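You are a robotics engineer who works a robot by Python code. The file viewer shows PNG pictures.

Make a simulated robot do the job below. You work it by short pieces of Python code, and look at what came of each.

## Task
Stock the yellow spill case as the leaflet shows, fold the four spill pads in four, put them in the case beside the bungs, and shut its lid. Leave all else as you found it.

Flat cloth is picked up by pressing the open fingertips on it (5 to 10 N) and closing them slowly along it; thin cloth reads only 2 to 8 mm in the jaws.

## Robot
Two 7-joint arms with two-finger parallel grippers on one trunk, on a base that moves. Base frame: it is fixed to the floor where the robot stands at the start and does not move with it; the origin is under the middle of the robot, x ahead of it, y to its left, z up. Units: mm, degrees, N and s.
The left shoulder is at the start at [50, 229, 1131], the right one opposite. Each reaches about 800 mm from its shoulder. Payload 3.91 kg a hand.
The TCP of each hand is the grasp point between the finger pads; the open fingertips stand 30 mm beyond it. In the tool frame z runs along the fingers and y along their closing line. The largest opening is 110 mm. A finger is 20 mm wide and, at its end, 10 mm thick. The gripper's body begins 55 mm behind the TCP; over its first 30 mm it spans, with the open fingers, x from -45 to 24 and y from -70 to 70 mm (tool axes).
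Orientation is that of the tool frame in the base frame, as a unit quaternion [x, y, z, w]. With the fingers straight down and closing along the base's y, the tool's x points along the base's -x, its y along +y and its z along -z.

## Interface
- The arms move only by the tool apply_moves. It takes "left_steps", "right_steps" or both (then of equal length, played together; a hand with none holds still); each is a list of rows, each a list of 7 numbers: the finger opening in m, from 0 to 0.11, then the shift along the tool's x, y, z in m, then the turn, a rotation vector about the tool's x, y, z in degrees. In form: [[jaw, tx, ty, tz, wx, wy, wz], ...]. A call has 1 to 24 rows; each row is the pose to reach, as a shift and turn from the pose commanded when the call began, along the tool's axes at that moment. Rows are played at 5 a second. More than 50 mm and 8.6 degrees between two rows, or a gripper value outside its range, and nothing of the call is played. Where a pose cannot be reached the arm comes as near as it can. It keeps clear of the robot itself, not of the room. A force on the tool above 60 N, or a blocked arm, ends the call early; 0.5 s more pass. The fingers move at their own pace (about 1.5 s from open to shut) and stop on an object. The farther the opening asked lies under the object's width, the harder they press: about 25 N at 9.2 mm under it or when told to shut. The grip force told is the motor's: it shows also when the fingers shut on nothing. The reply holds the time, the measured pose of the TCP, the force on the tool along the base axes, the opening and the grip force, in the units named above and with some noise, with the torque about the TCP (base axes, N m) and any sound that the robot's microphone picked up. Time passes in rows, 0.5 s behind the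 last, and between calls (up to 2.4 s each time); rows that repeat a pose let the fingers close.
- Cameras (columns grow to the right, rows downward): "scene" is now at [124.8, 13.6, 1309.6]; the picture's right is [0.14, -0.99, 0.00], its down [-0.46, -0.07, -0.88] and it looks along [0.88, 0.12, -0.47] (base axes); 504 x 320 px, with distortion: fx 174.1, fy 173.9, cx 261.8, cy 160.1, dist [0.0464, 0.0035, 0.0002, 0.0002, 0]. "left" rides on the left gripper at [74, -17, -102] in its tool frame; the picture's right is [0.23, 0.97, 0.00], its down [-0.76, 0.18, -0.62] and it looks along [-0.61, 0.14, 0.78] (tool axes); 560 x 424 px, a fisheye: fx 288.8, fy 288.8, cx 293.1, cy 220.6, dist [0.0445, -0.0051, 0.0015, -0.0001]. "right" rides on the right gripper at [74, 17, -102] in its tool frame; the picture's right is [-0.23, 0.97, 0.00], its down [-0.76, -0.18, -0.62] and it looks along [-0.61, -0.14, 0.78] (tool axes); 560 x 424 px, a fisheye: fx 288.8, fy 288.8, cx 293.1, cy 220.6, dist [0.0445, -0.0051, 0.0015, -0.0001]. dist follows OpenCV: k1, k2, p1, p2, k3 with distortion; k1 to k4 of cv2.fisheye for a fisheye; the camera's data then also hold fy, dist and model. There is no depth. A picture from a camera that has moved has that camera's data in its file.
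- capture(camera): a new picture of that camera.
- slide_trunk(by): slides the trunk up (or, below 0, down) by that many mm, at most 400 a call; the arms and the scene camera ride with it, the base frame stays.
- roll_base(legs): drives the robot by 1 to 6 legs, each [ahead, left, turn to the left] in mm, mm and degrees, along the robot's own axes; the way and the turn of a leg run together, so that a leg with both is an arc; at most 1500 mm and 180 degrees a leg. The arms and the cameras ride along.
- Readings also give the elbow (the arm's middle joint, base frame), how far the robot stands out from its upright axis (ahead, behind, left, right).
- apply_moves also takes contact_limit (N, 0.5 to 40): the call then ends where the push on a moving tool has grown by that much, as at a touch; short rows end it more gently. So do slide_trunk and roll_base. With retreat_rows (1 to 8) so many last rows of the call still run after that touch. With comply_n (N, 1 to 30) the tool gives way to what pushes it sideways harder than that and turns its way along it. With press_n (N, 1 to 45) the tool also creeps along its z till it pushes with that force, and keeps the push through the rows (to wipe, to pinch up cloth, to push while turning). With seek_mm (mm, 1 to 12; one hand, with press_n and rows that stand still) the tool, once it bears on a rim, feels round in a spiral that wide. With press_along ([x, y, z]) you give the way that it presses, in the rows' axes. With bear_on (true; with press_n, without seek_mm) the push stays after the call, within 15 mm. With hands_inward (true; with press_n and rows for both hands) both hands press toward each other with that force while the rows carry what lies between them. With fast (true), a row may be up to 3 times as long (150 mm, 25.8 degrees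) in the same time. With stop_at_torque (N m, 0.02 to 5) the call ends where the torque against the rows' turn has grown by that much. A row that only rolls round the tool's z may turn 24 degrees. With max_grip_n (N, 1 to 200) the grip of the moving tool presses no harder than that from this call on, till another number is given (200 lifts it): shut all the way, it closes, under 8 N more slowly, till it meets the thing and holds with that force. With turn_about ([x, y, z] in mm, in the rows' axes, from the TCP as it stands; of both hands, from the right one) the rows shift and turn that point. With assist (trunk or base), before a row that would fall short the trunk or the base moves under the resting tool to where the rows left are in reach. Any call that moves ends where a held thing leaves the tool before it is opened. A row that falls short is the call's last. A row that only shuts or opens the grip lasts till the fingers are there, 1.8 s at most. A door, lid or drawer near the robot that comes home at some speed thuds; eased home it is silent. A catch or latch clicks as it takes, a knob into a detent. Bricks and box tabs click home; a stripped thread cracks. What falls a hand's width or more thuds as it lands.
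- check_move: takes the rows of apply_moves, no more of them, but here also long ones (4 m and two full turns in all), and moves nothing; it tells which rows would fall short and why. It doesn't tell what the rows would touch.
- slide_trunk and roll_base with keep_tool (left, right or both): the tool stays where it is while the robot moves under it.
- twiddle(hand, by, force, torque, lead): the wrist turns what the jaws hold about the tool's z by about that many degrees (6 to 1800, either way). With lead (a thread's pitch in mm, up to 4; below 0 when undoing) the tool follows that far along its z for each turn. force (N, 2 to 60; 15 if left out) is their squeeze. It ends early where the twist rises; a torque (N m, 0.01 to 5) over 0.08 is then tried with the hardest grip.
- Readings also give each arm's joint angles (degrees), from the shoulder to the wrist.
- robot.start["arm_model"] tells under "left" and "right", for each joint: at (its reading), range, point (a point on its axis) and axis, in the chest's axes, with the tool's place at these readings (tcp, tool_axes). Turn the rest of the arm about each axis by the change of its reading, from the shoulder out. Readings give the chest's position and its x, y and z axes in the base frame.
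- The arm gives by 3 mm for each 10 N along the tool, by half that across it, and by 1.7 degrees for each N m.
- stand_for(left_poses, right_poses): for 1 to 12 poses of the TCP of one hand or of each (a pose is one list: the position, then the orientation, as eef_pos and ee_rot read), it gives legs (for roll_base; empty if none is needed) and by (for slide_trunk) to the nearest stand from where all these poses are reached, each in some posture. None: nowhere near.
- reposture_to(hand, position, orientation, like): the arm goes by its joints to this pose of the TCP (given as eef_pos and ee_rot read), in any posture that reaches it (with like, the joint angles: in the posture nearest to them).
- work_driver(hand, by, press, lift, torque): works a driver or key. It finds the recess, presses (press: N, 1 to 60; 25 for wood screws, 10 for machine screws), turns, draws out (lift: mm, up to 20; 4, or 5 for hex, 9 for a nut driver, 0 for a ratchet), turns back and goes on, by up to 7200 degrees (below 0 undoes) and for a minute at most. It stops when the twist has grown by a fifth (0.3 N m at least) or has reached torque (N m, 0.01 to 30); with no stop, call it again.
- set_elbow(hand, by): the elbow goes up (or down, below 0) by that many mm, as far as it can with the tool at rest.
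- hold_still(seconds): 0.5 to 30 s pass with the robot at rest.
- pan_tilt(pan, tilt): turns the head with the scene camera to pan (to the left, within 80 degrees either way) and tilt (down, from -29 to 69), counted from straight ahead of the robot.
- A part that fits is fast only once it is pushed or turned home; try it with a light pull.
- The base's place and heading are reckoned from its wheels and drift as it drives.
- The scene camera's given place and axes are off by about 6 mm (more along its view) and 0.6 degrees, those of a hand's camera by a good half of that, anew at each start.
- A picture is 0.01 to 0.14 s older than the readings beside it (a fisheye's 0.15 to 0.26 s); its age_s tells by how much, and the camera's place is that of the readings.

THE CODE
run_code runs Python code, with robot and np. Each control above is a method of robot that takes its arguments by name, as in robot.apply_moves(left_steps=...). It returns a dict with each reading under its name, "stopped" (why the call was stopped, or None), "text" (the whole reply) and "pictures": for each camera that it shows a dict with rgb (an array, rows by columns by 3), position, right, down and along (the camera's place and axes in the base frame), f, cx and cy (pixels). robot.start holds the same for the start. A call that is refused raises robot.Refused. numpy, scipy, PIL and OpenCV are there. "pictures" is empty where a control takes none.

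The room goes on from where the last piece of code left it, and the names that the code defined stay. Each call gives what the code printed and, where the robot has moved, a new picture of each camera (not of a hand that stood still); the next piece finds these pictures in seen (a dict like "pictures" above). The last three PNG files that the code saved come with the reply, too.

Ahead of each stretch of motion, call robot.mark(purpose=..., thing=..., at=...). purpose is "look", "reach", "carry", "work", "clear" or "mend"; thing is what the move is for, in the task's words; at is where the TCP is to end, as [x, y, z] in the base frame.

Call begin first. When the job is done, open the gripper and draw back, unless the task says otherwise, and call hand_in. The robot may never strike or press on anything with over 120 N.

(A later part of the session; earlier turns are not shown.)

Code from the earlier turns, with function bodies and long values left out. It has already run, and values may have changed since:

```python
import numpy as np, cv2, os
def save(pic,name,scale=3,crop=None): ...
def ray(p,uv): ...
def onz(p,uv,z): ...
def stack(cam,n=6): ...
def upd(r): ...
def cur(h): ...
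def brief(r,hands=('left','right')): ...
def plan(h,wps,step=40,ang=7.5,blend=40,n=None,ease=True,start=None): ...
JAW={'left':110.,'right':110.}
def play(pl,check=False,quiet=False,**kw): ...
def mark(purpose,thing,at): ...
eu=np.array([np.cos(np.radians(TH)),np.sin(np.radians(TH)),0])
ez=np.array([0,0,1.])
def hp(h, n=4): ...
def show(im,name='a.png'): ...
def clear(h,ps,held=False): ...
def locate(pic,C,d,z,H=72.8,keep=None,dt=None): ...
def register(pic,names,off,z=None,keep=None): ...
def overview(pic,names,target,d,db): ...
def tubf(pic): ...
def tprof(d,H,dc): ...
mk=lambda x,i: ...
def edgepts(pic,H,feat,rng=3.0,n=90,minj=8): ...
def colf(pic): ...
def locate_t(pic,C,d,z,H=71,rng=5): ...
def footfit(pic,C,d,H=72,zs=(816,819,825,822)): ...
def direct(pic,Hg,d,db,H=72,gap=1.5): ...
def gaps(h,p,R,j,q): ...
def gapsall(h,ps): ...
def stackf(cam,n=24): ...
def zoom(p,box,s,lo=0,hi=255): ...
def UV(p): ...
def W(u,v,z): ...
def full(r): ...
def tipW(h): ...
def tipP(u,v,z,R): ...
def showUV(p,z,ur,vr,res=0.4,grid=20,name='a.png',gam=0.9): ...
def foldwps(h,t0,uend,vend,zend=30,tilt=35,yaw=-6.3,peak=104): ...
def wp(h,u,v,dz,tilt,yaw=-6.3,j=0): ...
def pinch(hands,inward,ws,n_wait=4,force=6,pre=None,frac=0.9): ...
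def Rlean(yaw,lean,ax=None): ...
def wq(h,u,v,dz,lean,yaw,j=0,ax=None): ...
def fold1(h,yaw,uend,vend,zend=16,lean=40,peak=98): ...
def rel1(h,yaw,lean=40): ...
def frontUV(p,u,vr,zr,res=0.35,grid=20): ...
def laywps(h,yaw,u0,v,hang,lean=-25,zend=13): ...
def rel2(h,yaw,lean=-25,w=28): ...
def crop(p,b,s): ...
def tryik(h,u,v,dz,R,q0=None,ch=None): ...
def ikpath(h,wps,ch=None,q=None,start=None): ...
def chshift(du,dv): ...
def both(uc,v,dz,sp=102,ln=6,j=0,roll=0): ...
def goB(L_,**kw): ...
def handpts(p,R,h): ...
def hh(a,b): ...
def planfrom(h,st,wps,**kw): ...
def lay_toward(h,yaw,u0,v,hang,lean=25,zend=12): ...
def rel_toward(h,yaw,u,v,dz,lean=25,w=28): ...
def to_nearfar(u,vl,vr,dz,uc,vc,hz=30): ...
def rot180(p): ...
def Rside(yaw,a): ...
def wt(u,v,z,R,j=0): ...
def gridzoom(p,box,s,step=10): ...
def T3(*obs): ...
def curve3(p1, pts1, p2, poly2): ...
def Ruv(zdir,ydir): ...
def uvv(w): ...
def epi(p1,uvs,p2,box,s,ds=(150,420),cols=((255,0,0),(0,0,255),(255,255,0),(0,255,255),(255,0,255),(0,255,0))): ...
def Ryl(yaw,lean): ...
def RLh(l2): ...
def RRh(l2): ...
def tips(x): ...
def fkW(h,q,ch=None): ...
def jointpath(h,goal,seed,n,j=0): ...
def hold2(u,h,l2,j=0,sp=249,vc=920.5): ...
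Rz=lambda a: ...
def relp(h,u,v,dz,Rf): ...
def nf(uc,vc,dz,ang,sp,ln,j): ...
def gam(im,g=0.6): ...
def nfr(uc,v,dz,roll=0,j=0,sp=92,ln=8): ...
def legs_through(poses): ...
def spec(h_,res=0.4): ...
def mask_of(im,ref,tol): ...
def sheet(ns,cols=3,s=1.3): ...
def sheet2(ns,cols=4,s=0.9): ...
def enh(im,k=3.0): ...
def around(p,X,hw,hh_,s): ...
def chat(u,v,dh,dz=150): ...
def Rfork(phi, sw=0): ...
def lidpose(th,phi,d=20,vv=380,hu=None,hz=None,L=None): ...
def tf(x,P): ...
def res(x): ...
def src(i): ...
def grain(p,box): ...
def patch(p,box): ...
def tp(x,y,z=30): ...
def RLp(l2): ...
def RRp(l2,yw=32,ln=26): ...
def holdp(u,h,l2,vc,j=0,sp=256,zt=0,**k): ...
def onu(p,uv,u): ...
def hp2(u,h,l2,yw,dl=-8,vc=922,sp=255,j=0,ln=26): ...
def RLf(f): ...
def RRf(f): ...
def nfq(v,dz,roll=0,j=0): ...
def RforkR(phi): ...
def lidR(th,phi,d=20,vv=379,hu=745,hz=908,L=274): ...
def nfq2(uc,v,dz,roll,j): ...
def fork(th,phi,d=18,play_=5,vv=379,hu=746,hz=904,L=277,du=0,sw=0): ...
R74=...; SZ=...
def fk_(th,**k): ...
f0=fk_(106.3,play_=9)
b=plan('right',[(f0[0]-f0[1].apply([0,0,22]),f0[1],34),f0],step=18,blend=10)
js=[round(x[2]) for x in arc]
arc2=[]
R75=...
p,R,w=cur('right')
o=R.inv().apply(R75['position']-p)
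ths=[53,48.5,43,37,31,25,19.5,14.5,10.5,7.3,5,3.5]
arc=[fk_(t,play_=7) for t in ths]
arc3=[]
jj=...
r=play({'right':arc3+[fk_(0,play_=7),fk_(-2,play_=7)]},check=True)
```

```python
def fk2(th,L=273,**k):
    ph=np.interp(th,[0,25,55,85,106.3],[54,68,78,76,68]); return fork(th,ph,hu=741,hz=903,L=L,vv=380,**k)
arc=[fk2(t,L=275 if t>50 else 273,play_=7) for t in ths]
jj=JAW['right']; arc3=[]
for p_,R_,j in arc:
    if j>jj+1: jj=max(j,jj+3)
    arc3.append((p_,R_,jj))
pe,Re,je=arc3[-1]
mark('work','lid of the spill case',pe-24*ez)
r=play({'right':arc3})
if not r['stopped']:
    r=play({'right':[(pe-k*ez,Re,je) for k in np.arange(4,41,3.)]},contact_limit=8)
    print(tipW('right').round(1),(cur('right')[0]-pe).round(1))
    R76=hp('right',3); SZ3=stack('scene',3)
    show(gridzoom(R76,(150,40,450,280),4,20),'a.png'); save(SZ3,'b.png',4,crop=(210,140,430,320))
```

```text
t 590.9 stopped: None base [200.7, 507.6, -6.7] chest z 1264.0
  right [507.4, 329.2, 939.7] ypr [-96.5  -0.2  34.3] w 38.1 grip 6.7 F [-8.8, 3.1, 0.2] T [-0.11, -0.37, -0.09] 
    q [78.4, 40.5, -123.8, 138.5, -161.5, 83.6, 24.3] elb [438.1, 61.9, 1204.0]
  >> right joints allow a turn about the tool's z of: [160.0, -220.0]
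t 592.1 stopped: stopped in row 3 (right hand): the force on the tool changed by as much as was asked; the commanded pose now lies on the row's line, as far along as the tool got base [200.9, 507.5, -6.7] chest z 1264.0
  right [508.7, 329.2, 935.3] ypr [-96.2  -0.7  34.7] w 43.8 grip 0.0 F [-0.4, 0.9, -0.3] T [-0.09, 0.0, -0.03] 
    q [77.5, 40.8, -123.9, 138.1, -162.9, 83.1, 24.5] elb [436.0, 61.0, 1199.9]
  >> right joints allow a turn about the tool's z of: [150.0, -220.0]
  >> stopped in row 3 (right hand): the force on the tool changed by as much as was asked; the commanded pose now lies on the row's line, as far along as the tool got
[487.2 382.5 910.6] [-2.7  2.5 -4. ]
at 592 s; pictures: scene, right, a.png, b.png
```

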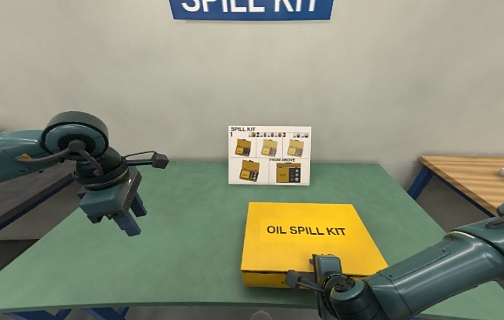

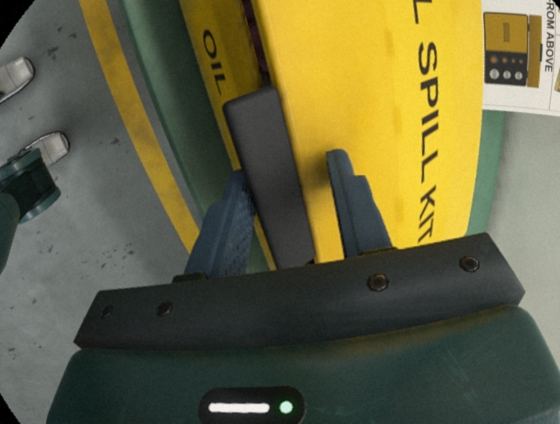

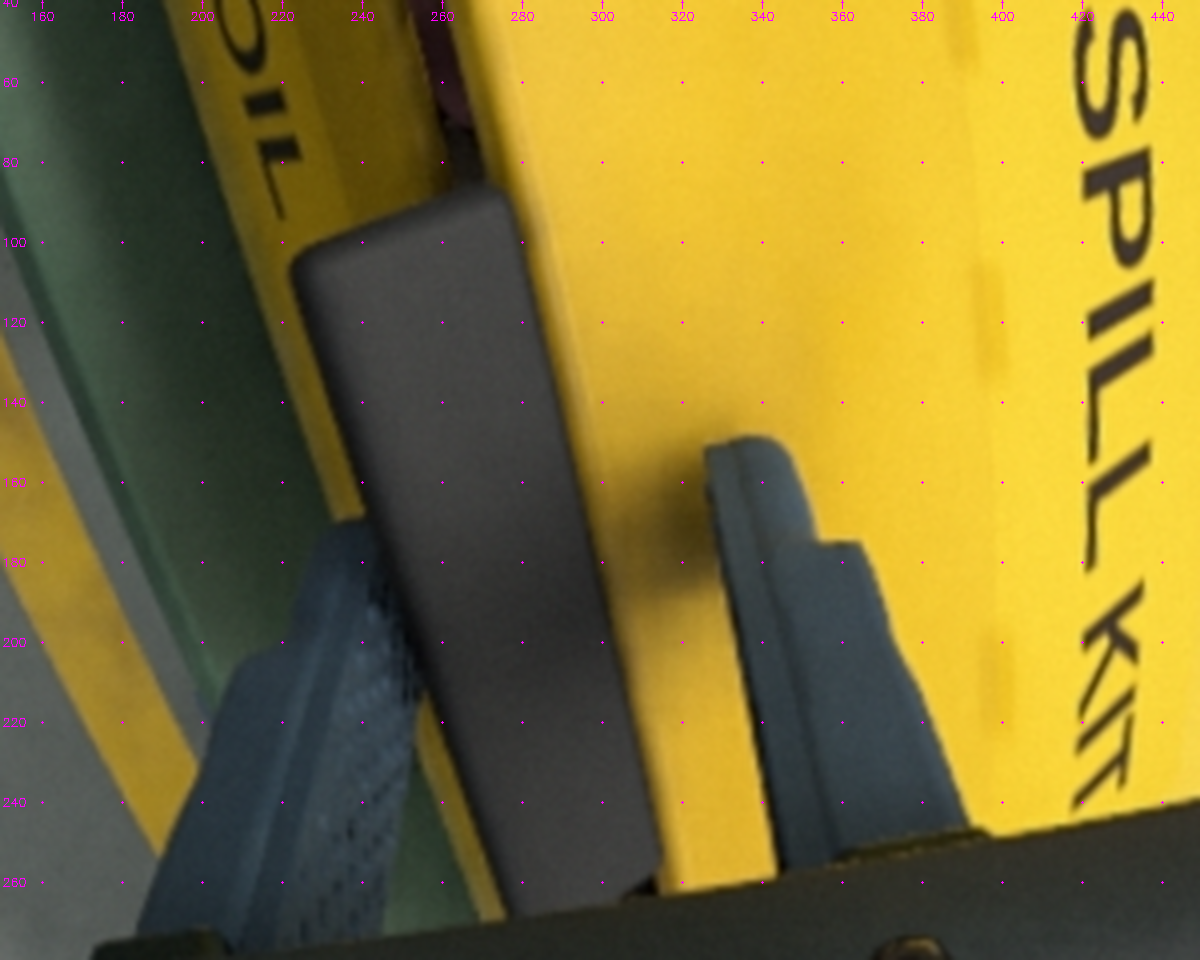

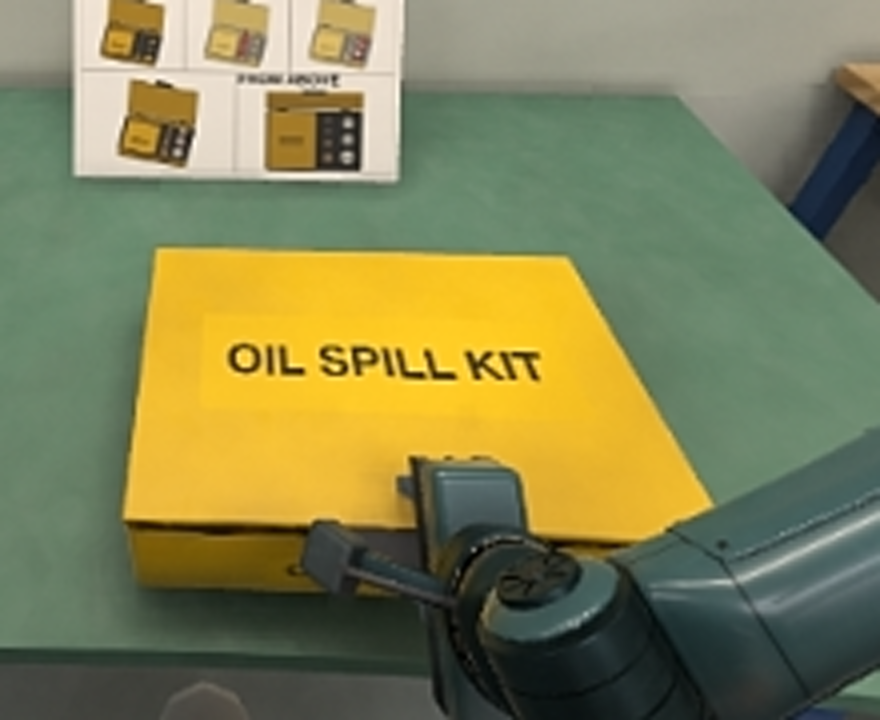

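```python
p,R,w=cur('right'); JAW['right']=44
mark('work','lid of the spill case',p-17*ez)
r=play({'right':[(p-k*ez,R,44) for k in np.arange(3,31,3.)]},contact_limit=10)
print(tipW('right').round(1),(cur('right')[0]-p).round(1))
R77=hp('right',3); SZ4=stack('scene',3)
show(gridzoom(R77,(150,0,450,280),4,20),'a.png'); save(SZ4,'b.png',5,crop=(210,180,430,320))
```

```text
t 593.5 stopped: stopped in row 5 (right hand): the force on the tool changed by as much as was asked; the commanded pose now lies on the row's line, as far along as the tool got base [200.7, 507.5, -6.7] chest z 1263.9
  right [507.0, 328.0, 927.5] ypr [-96.4  -0.3  34.1] w 44.7 grip 2.4 F [-3.0, 1.4, -5.5] T [-0.03, 0.02, -0.06] 
    q [76.5, 40.5, -124.1, 137.0, -163.3, 82.9, 24.3] elb [436.0, 62.0, 1195.0]
  >> right joints allow a turn about the tool's z of: [150.0, -220.0]
  >> heard: click
  >> stopped in row 5 (right hand): the force on the tool changed by as much as was asked; the commanded pose now lies on the row's line, as far along as the tool got
[485.4 380.9 902.7] [-1.7 -1.2 -7.8]
at 594 s; pictures: scene, right, a.png, b.png
```

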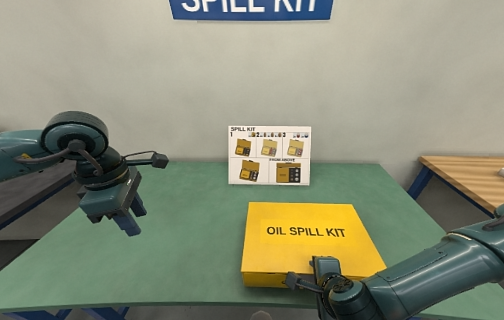

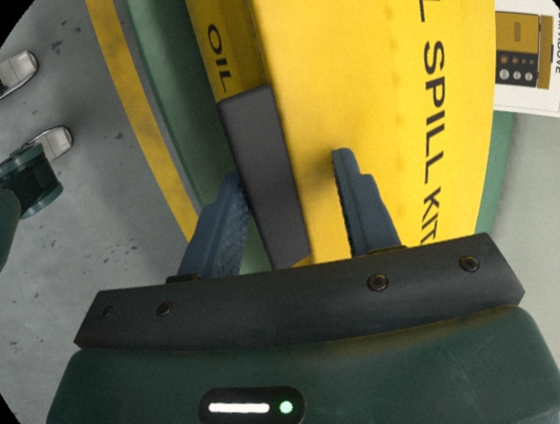

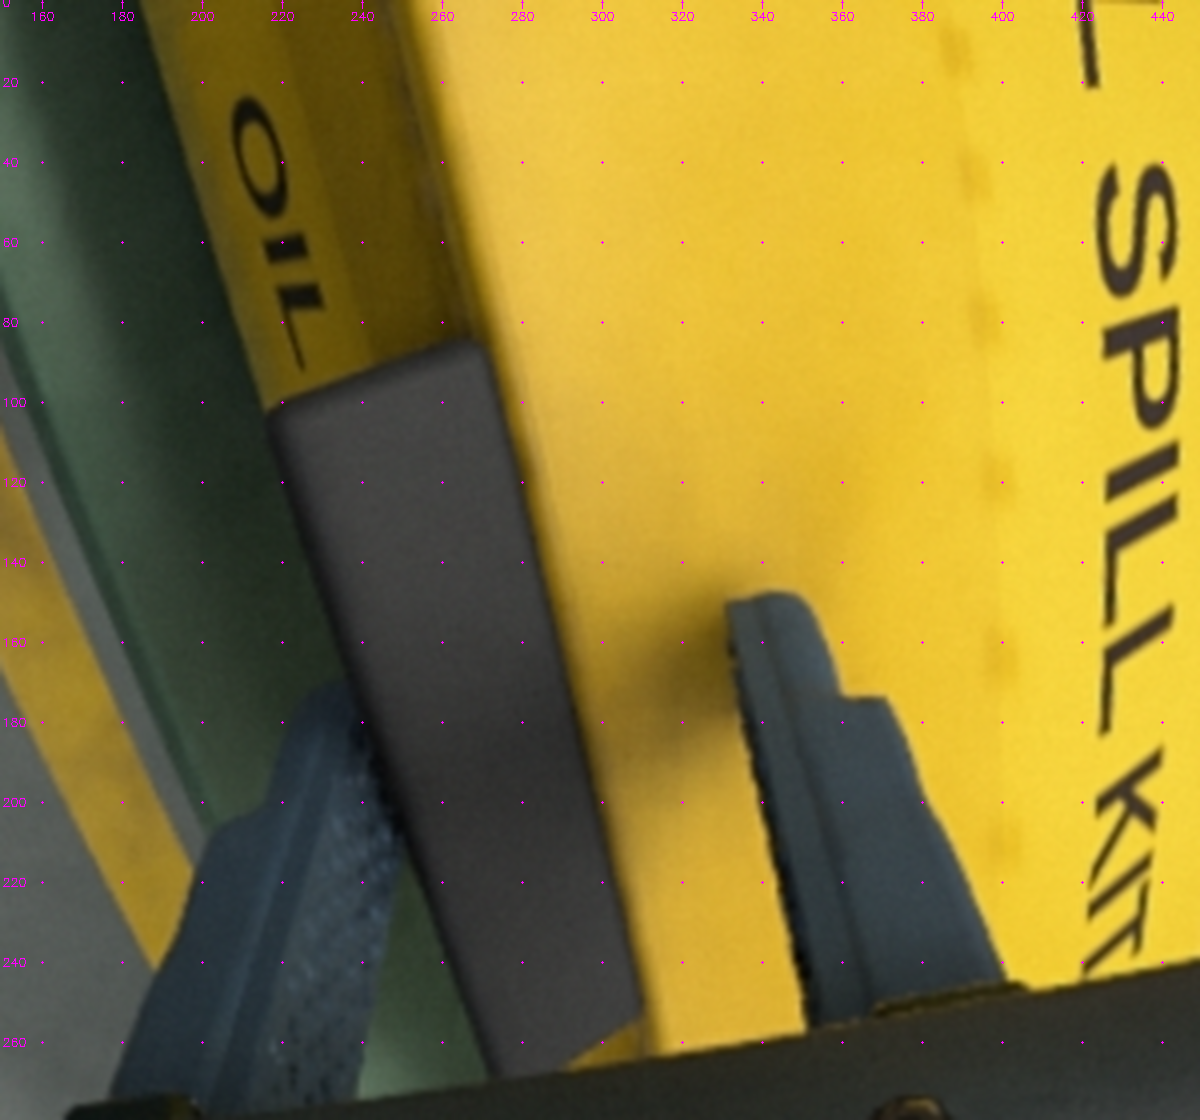

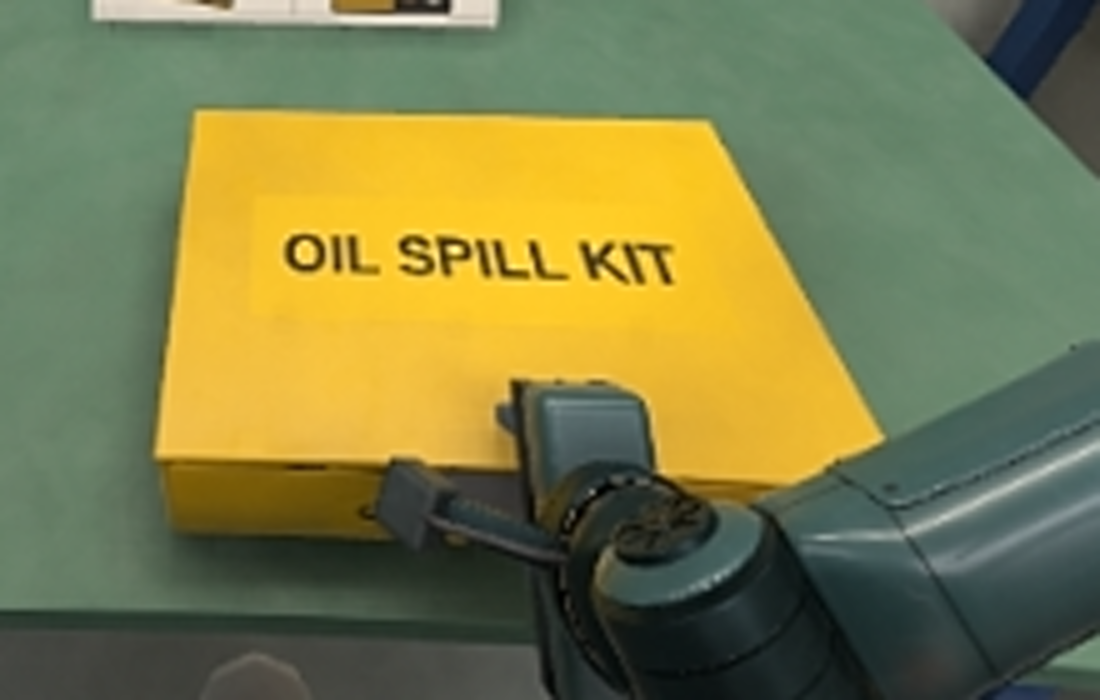

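```python
p,R,w=cur('right')
mark('work','lid of the spill case',p-7*ez)
r=play({'right':[(p-k*ez,R,44.5) for k in np.arange(2,17,2.)]},contact_limit=13)
print(tipW('right').round(1),(cur('right')[0]-p).round(1))
R78=hp('right',3); SZ5=stack('scene',3)
show(gridzoom(R78,(150,0,450,280),4,20),'a.png'); save(SZ5,'b.png',5,crop=(210,180,430,320))
```

```text
t 595.6 stopped: stopped in row 8 (right hand): the force on the tool changed by as much as was asked; the commanded pose now lies on the row's line, as far along as the tool got base [200.7, 507.5, -6.7] chest z 1265.1
  right [508.4, 329.1, 922.8] ypr [-96.4  -0.1  35. ] w 43.8 grip 0.6 F [-1.5, 0.1, 3.4] T [-0.11, -0.12, -0.03] 
    q [79.7, 37.2, -129.2, 136.0, -164.2, 82.2, 29.2] elb [449.8, 73.9, 1207.0]
  >> right joints allow a turn about the tool's z of: [150.0, -220.0]
  >> stopped in row 8 (right hand): the force on the tool changed by as much as was asked; the commanded pose now lies on the row's line, as far along as the tool got
[487.1 382.  898.2] [ 1.4  1.1 -4.7]
at 596 s; pictures: scene, right, a.png, b.png
```

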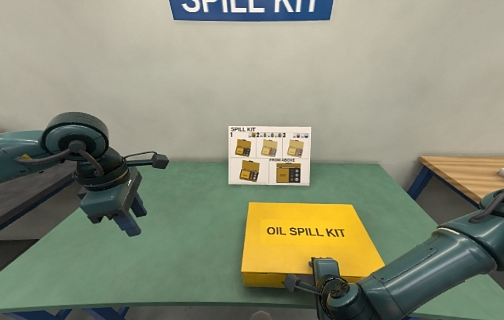

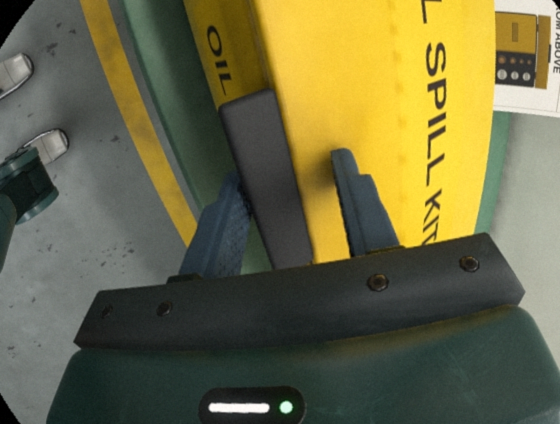

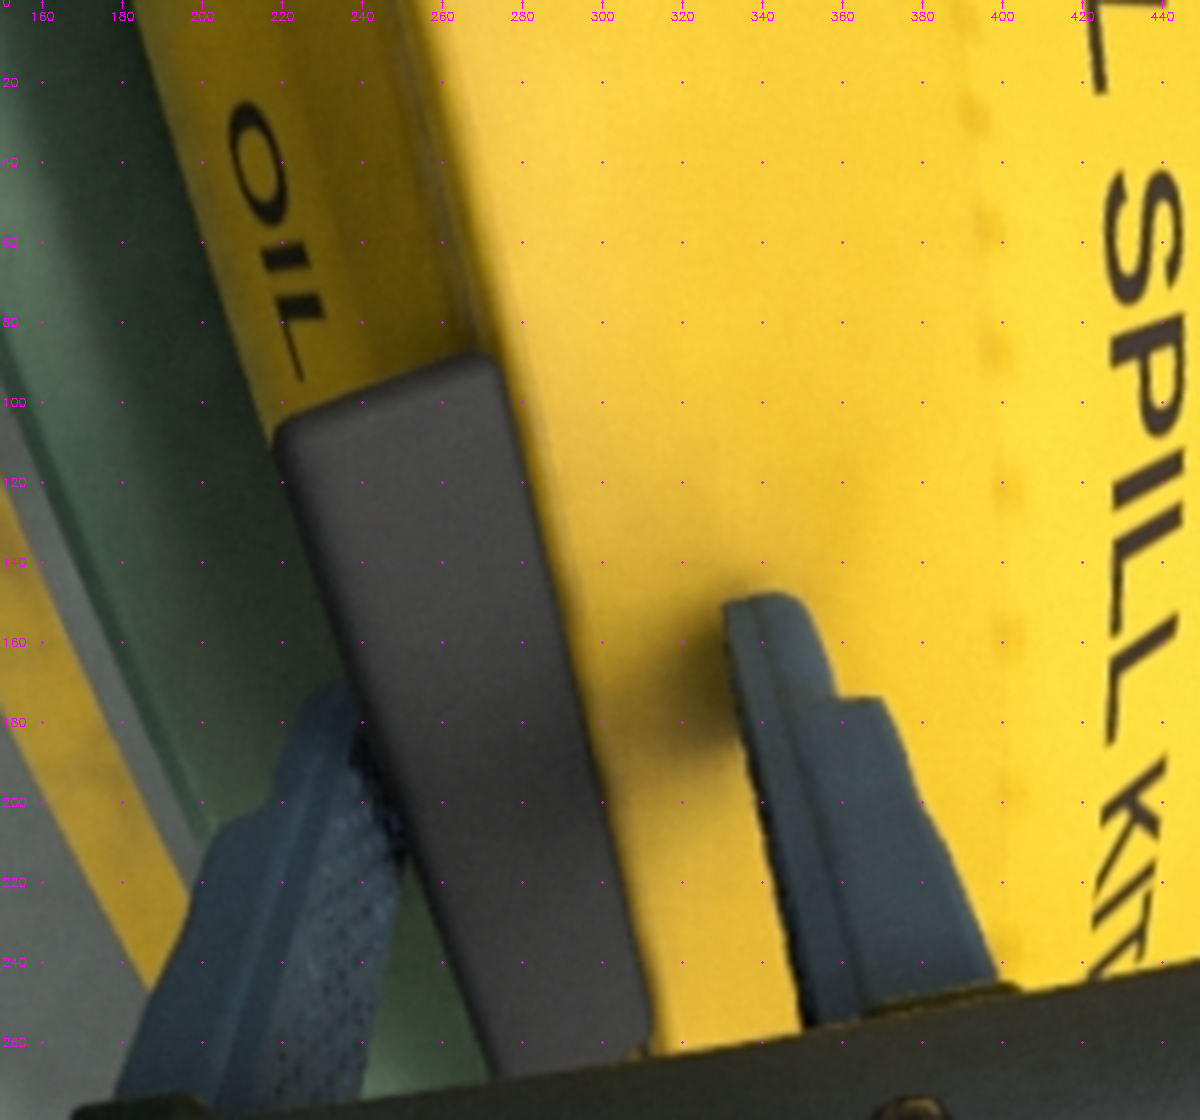

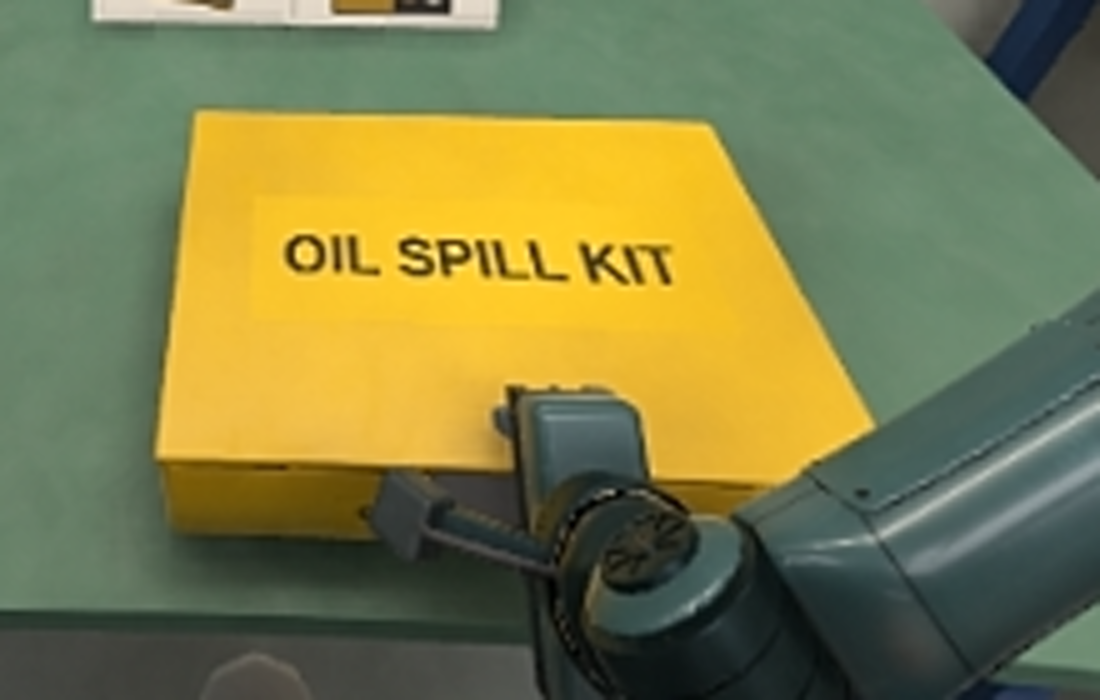

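```python
p,R,w=cur('right')
ps=[(p+R.apply([0,0,-2]),R,58),(p+R.apply([0,0,-7]),R,72),(p+R.apply([0,0,-12]),R,80),(p+R.apply([0,0,-14]),R,80)]
r=play({'right':ps},check=True)
mark('clear','lid of the spill case',p+R.apply([0,0,-14])-200*eu)
r=play({'right':ps})
if not r['stopped'] and cur('right')[2]>68:
    r=upd(robot.roll_base(legs=[[-200,0,0]])); brief(r)
    SF_=stackf('scene',8); R79=hp('right',4)
    save(SF_,'a.png',3); show(zoom(SF_,(225,165,375,255),10),'b.png'); save(R79,'c.png',2)
```

```text
4 rows; every row is in reach
t 597.3 stopped: None base [200.7, 507.5, -6.7] chest z 1265.2
  right [500.1, 329.5, 932.7] ypr [-96.1  -0.6  34.1] w 80.1 grip 0.0 F [-0.2, 0.7, -0.3] T [-0.07, 0.01, -0.02] 
    q [80.6, 38.4, -128.8, 138.6, -162.9, 82.7, 28.7] elb [447.1, 68.9, 1211.9]
  >> right joints allow a turn about the tool's z of: [150.0, -220.0]
t 599.3 stopped: None base [-7.8, 533.2, -6.7] chest z 1265.2
  left [396.2, 764.7, 1120.1] ypr [99.9 -0.3 -0.2] w 40.3 grip 0.0 F [-0.2, -0.2, 0.0] T [0.04, 0.0, -0.02] 
    q [86.1, 67.0, -76.4, 122.0, -86.1, 99.0, -18.4] elb [238.2, 1015.9, 1259.9]
  right [293.1, 354.4, 932.9] ypr [-95.9  -0.6  34.1] w 80.1 grip 0.2 F [-0.4, 0.7, -0.1] T [-0.07, 0.01, -0.02] 
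    q [80.6, 38.3, -128.8, 138.6, -162.9, 82.6, 28.7] elb [240.1, 94.1, 1212.1]
at 599 s; pictures: scene, right, left, a.png, b.png, c.png
```

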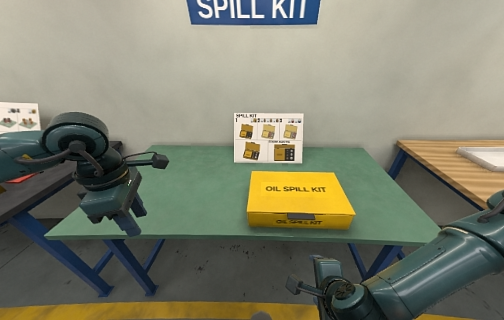

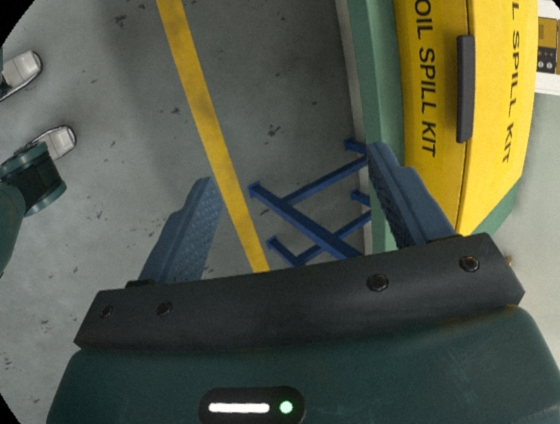

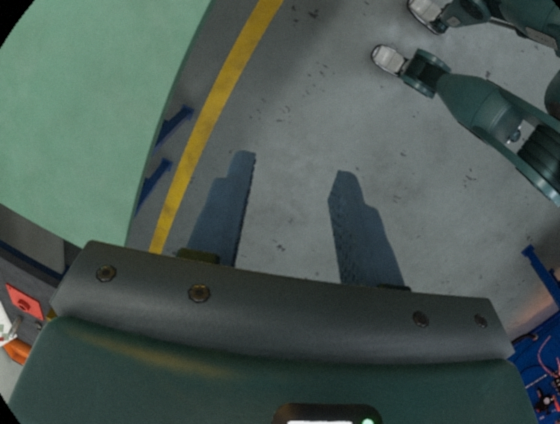

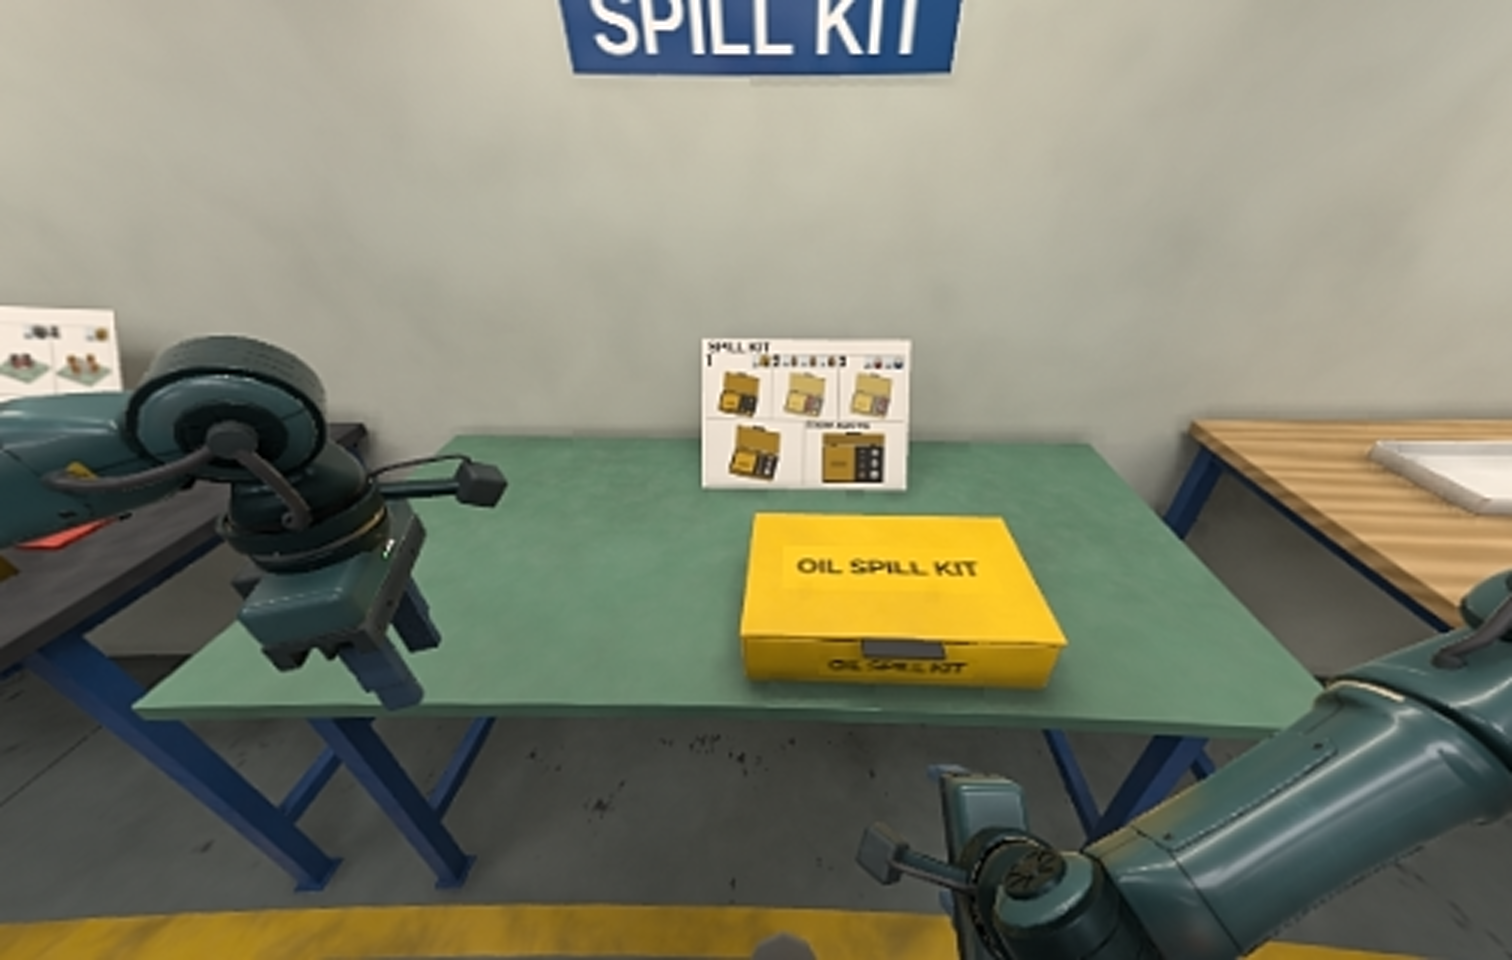

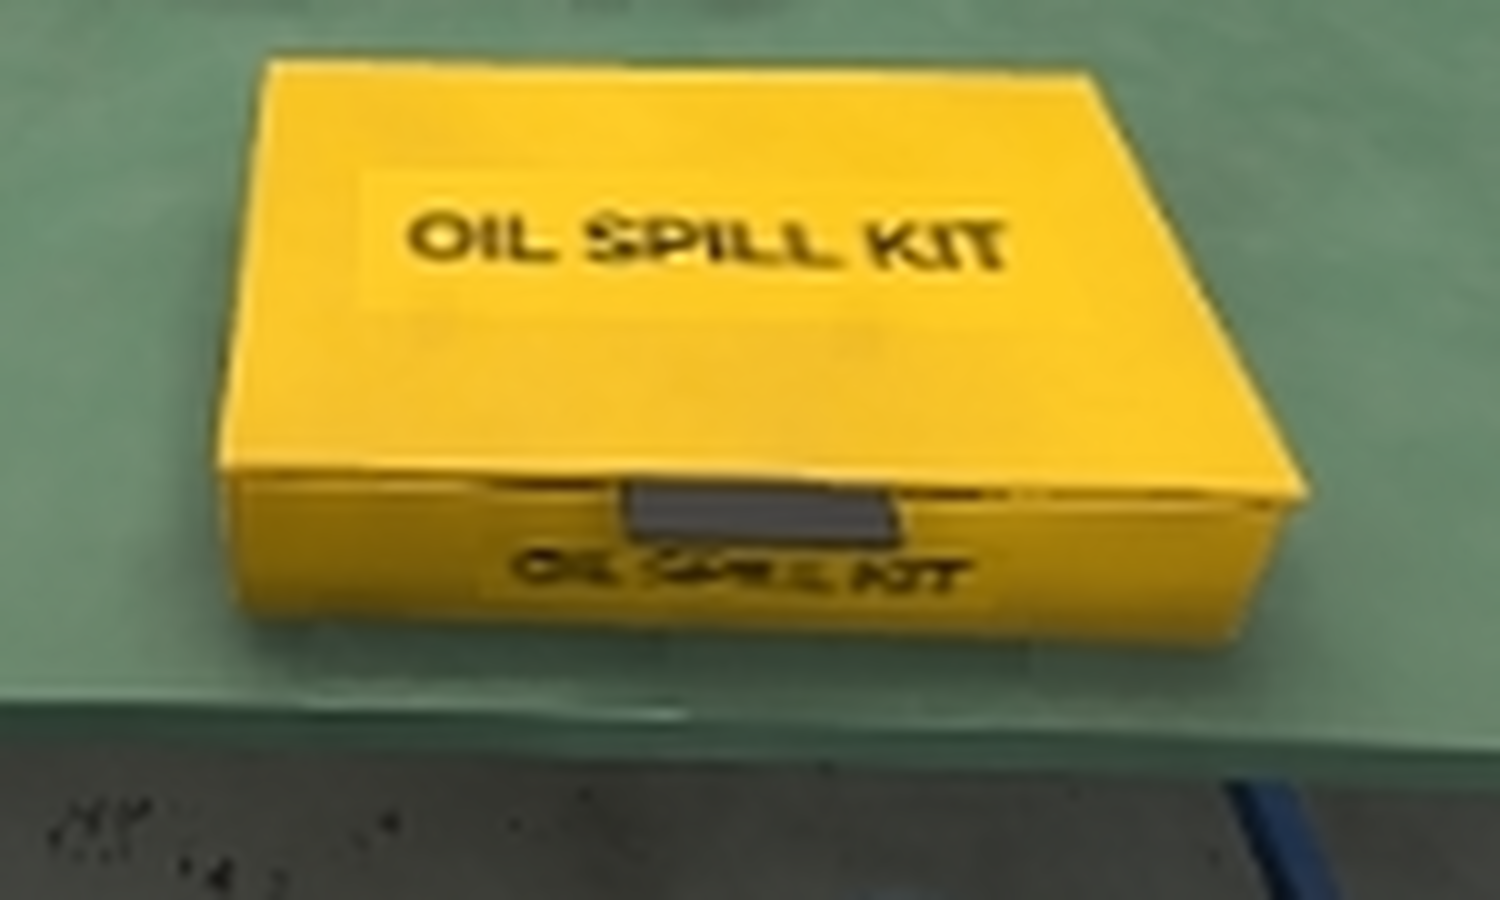

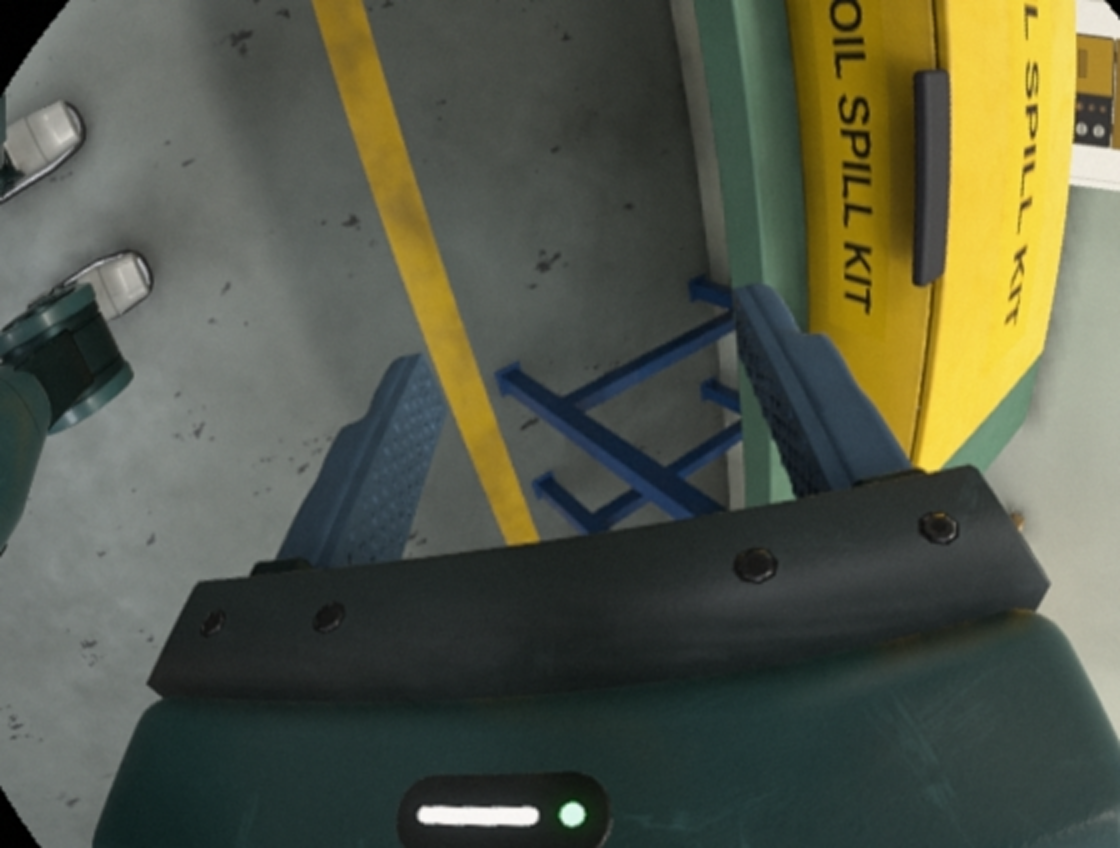

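Request:
hand_in()

```text
Handed in.
```

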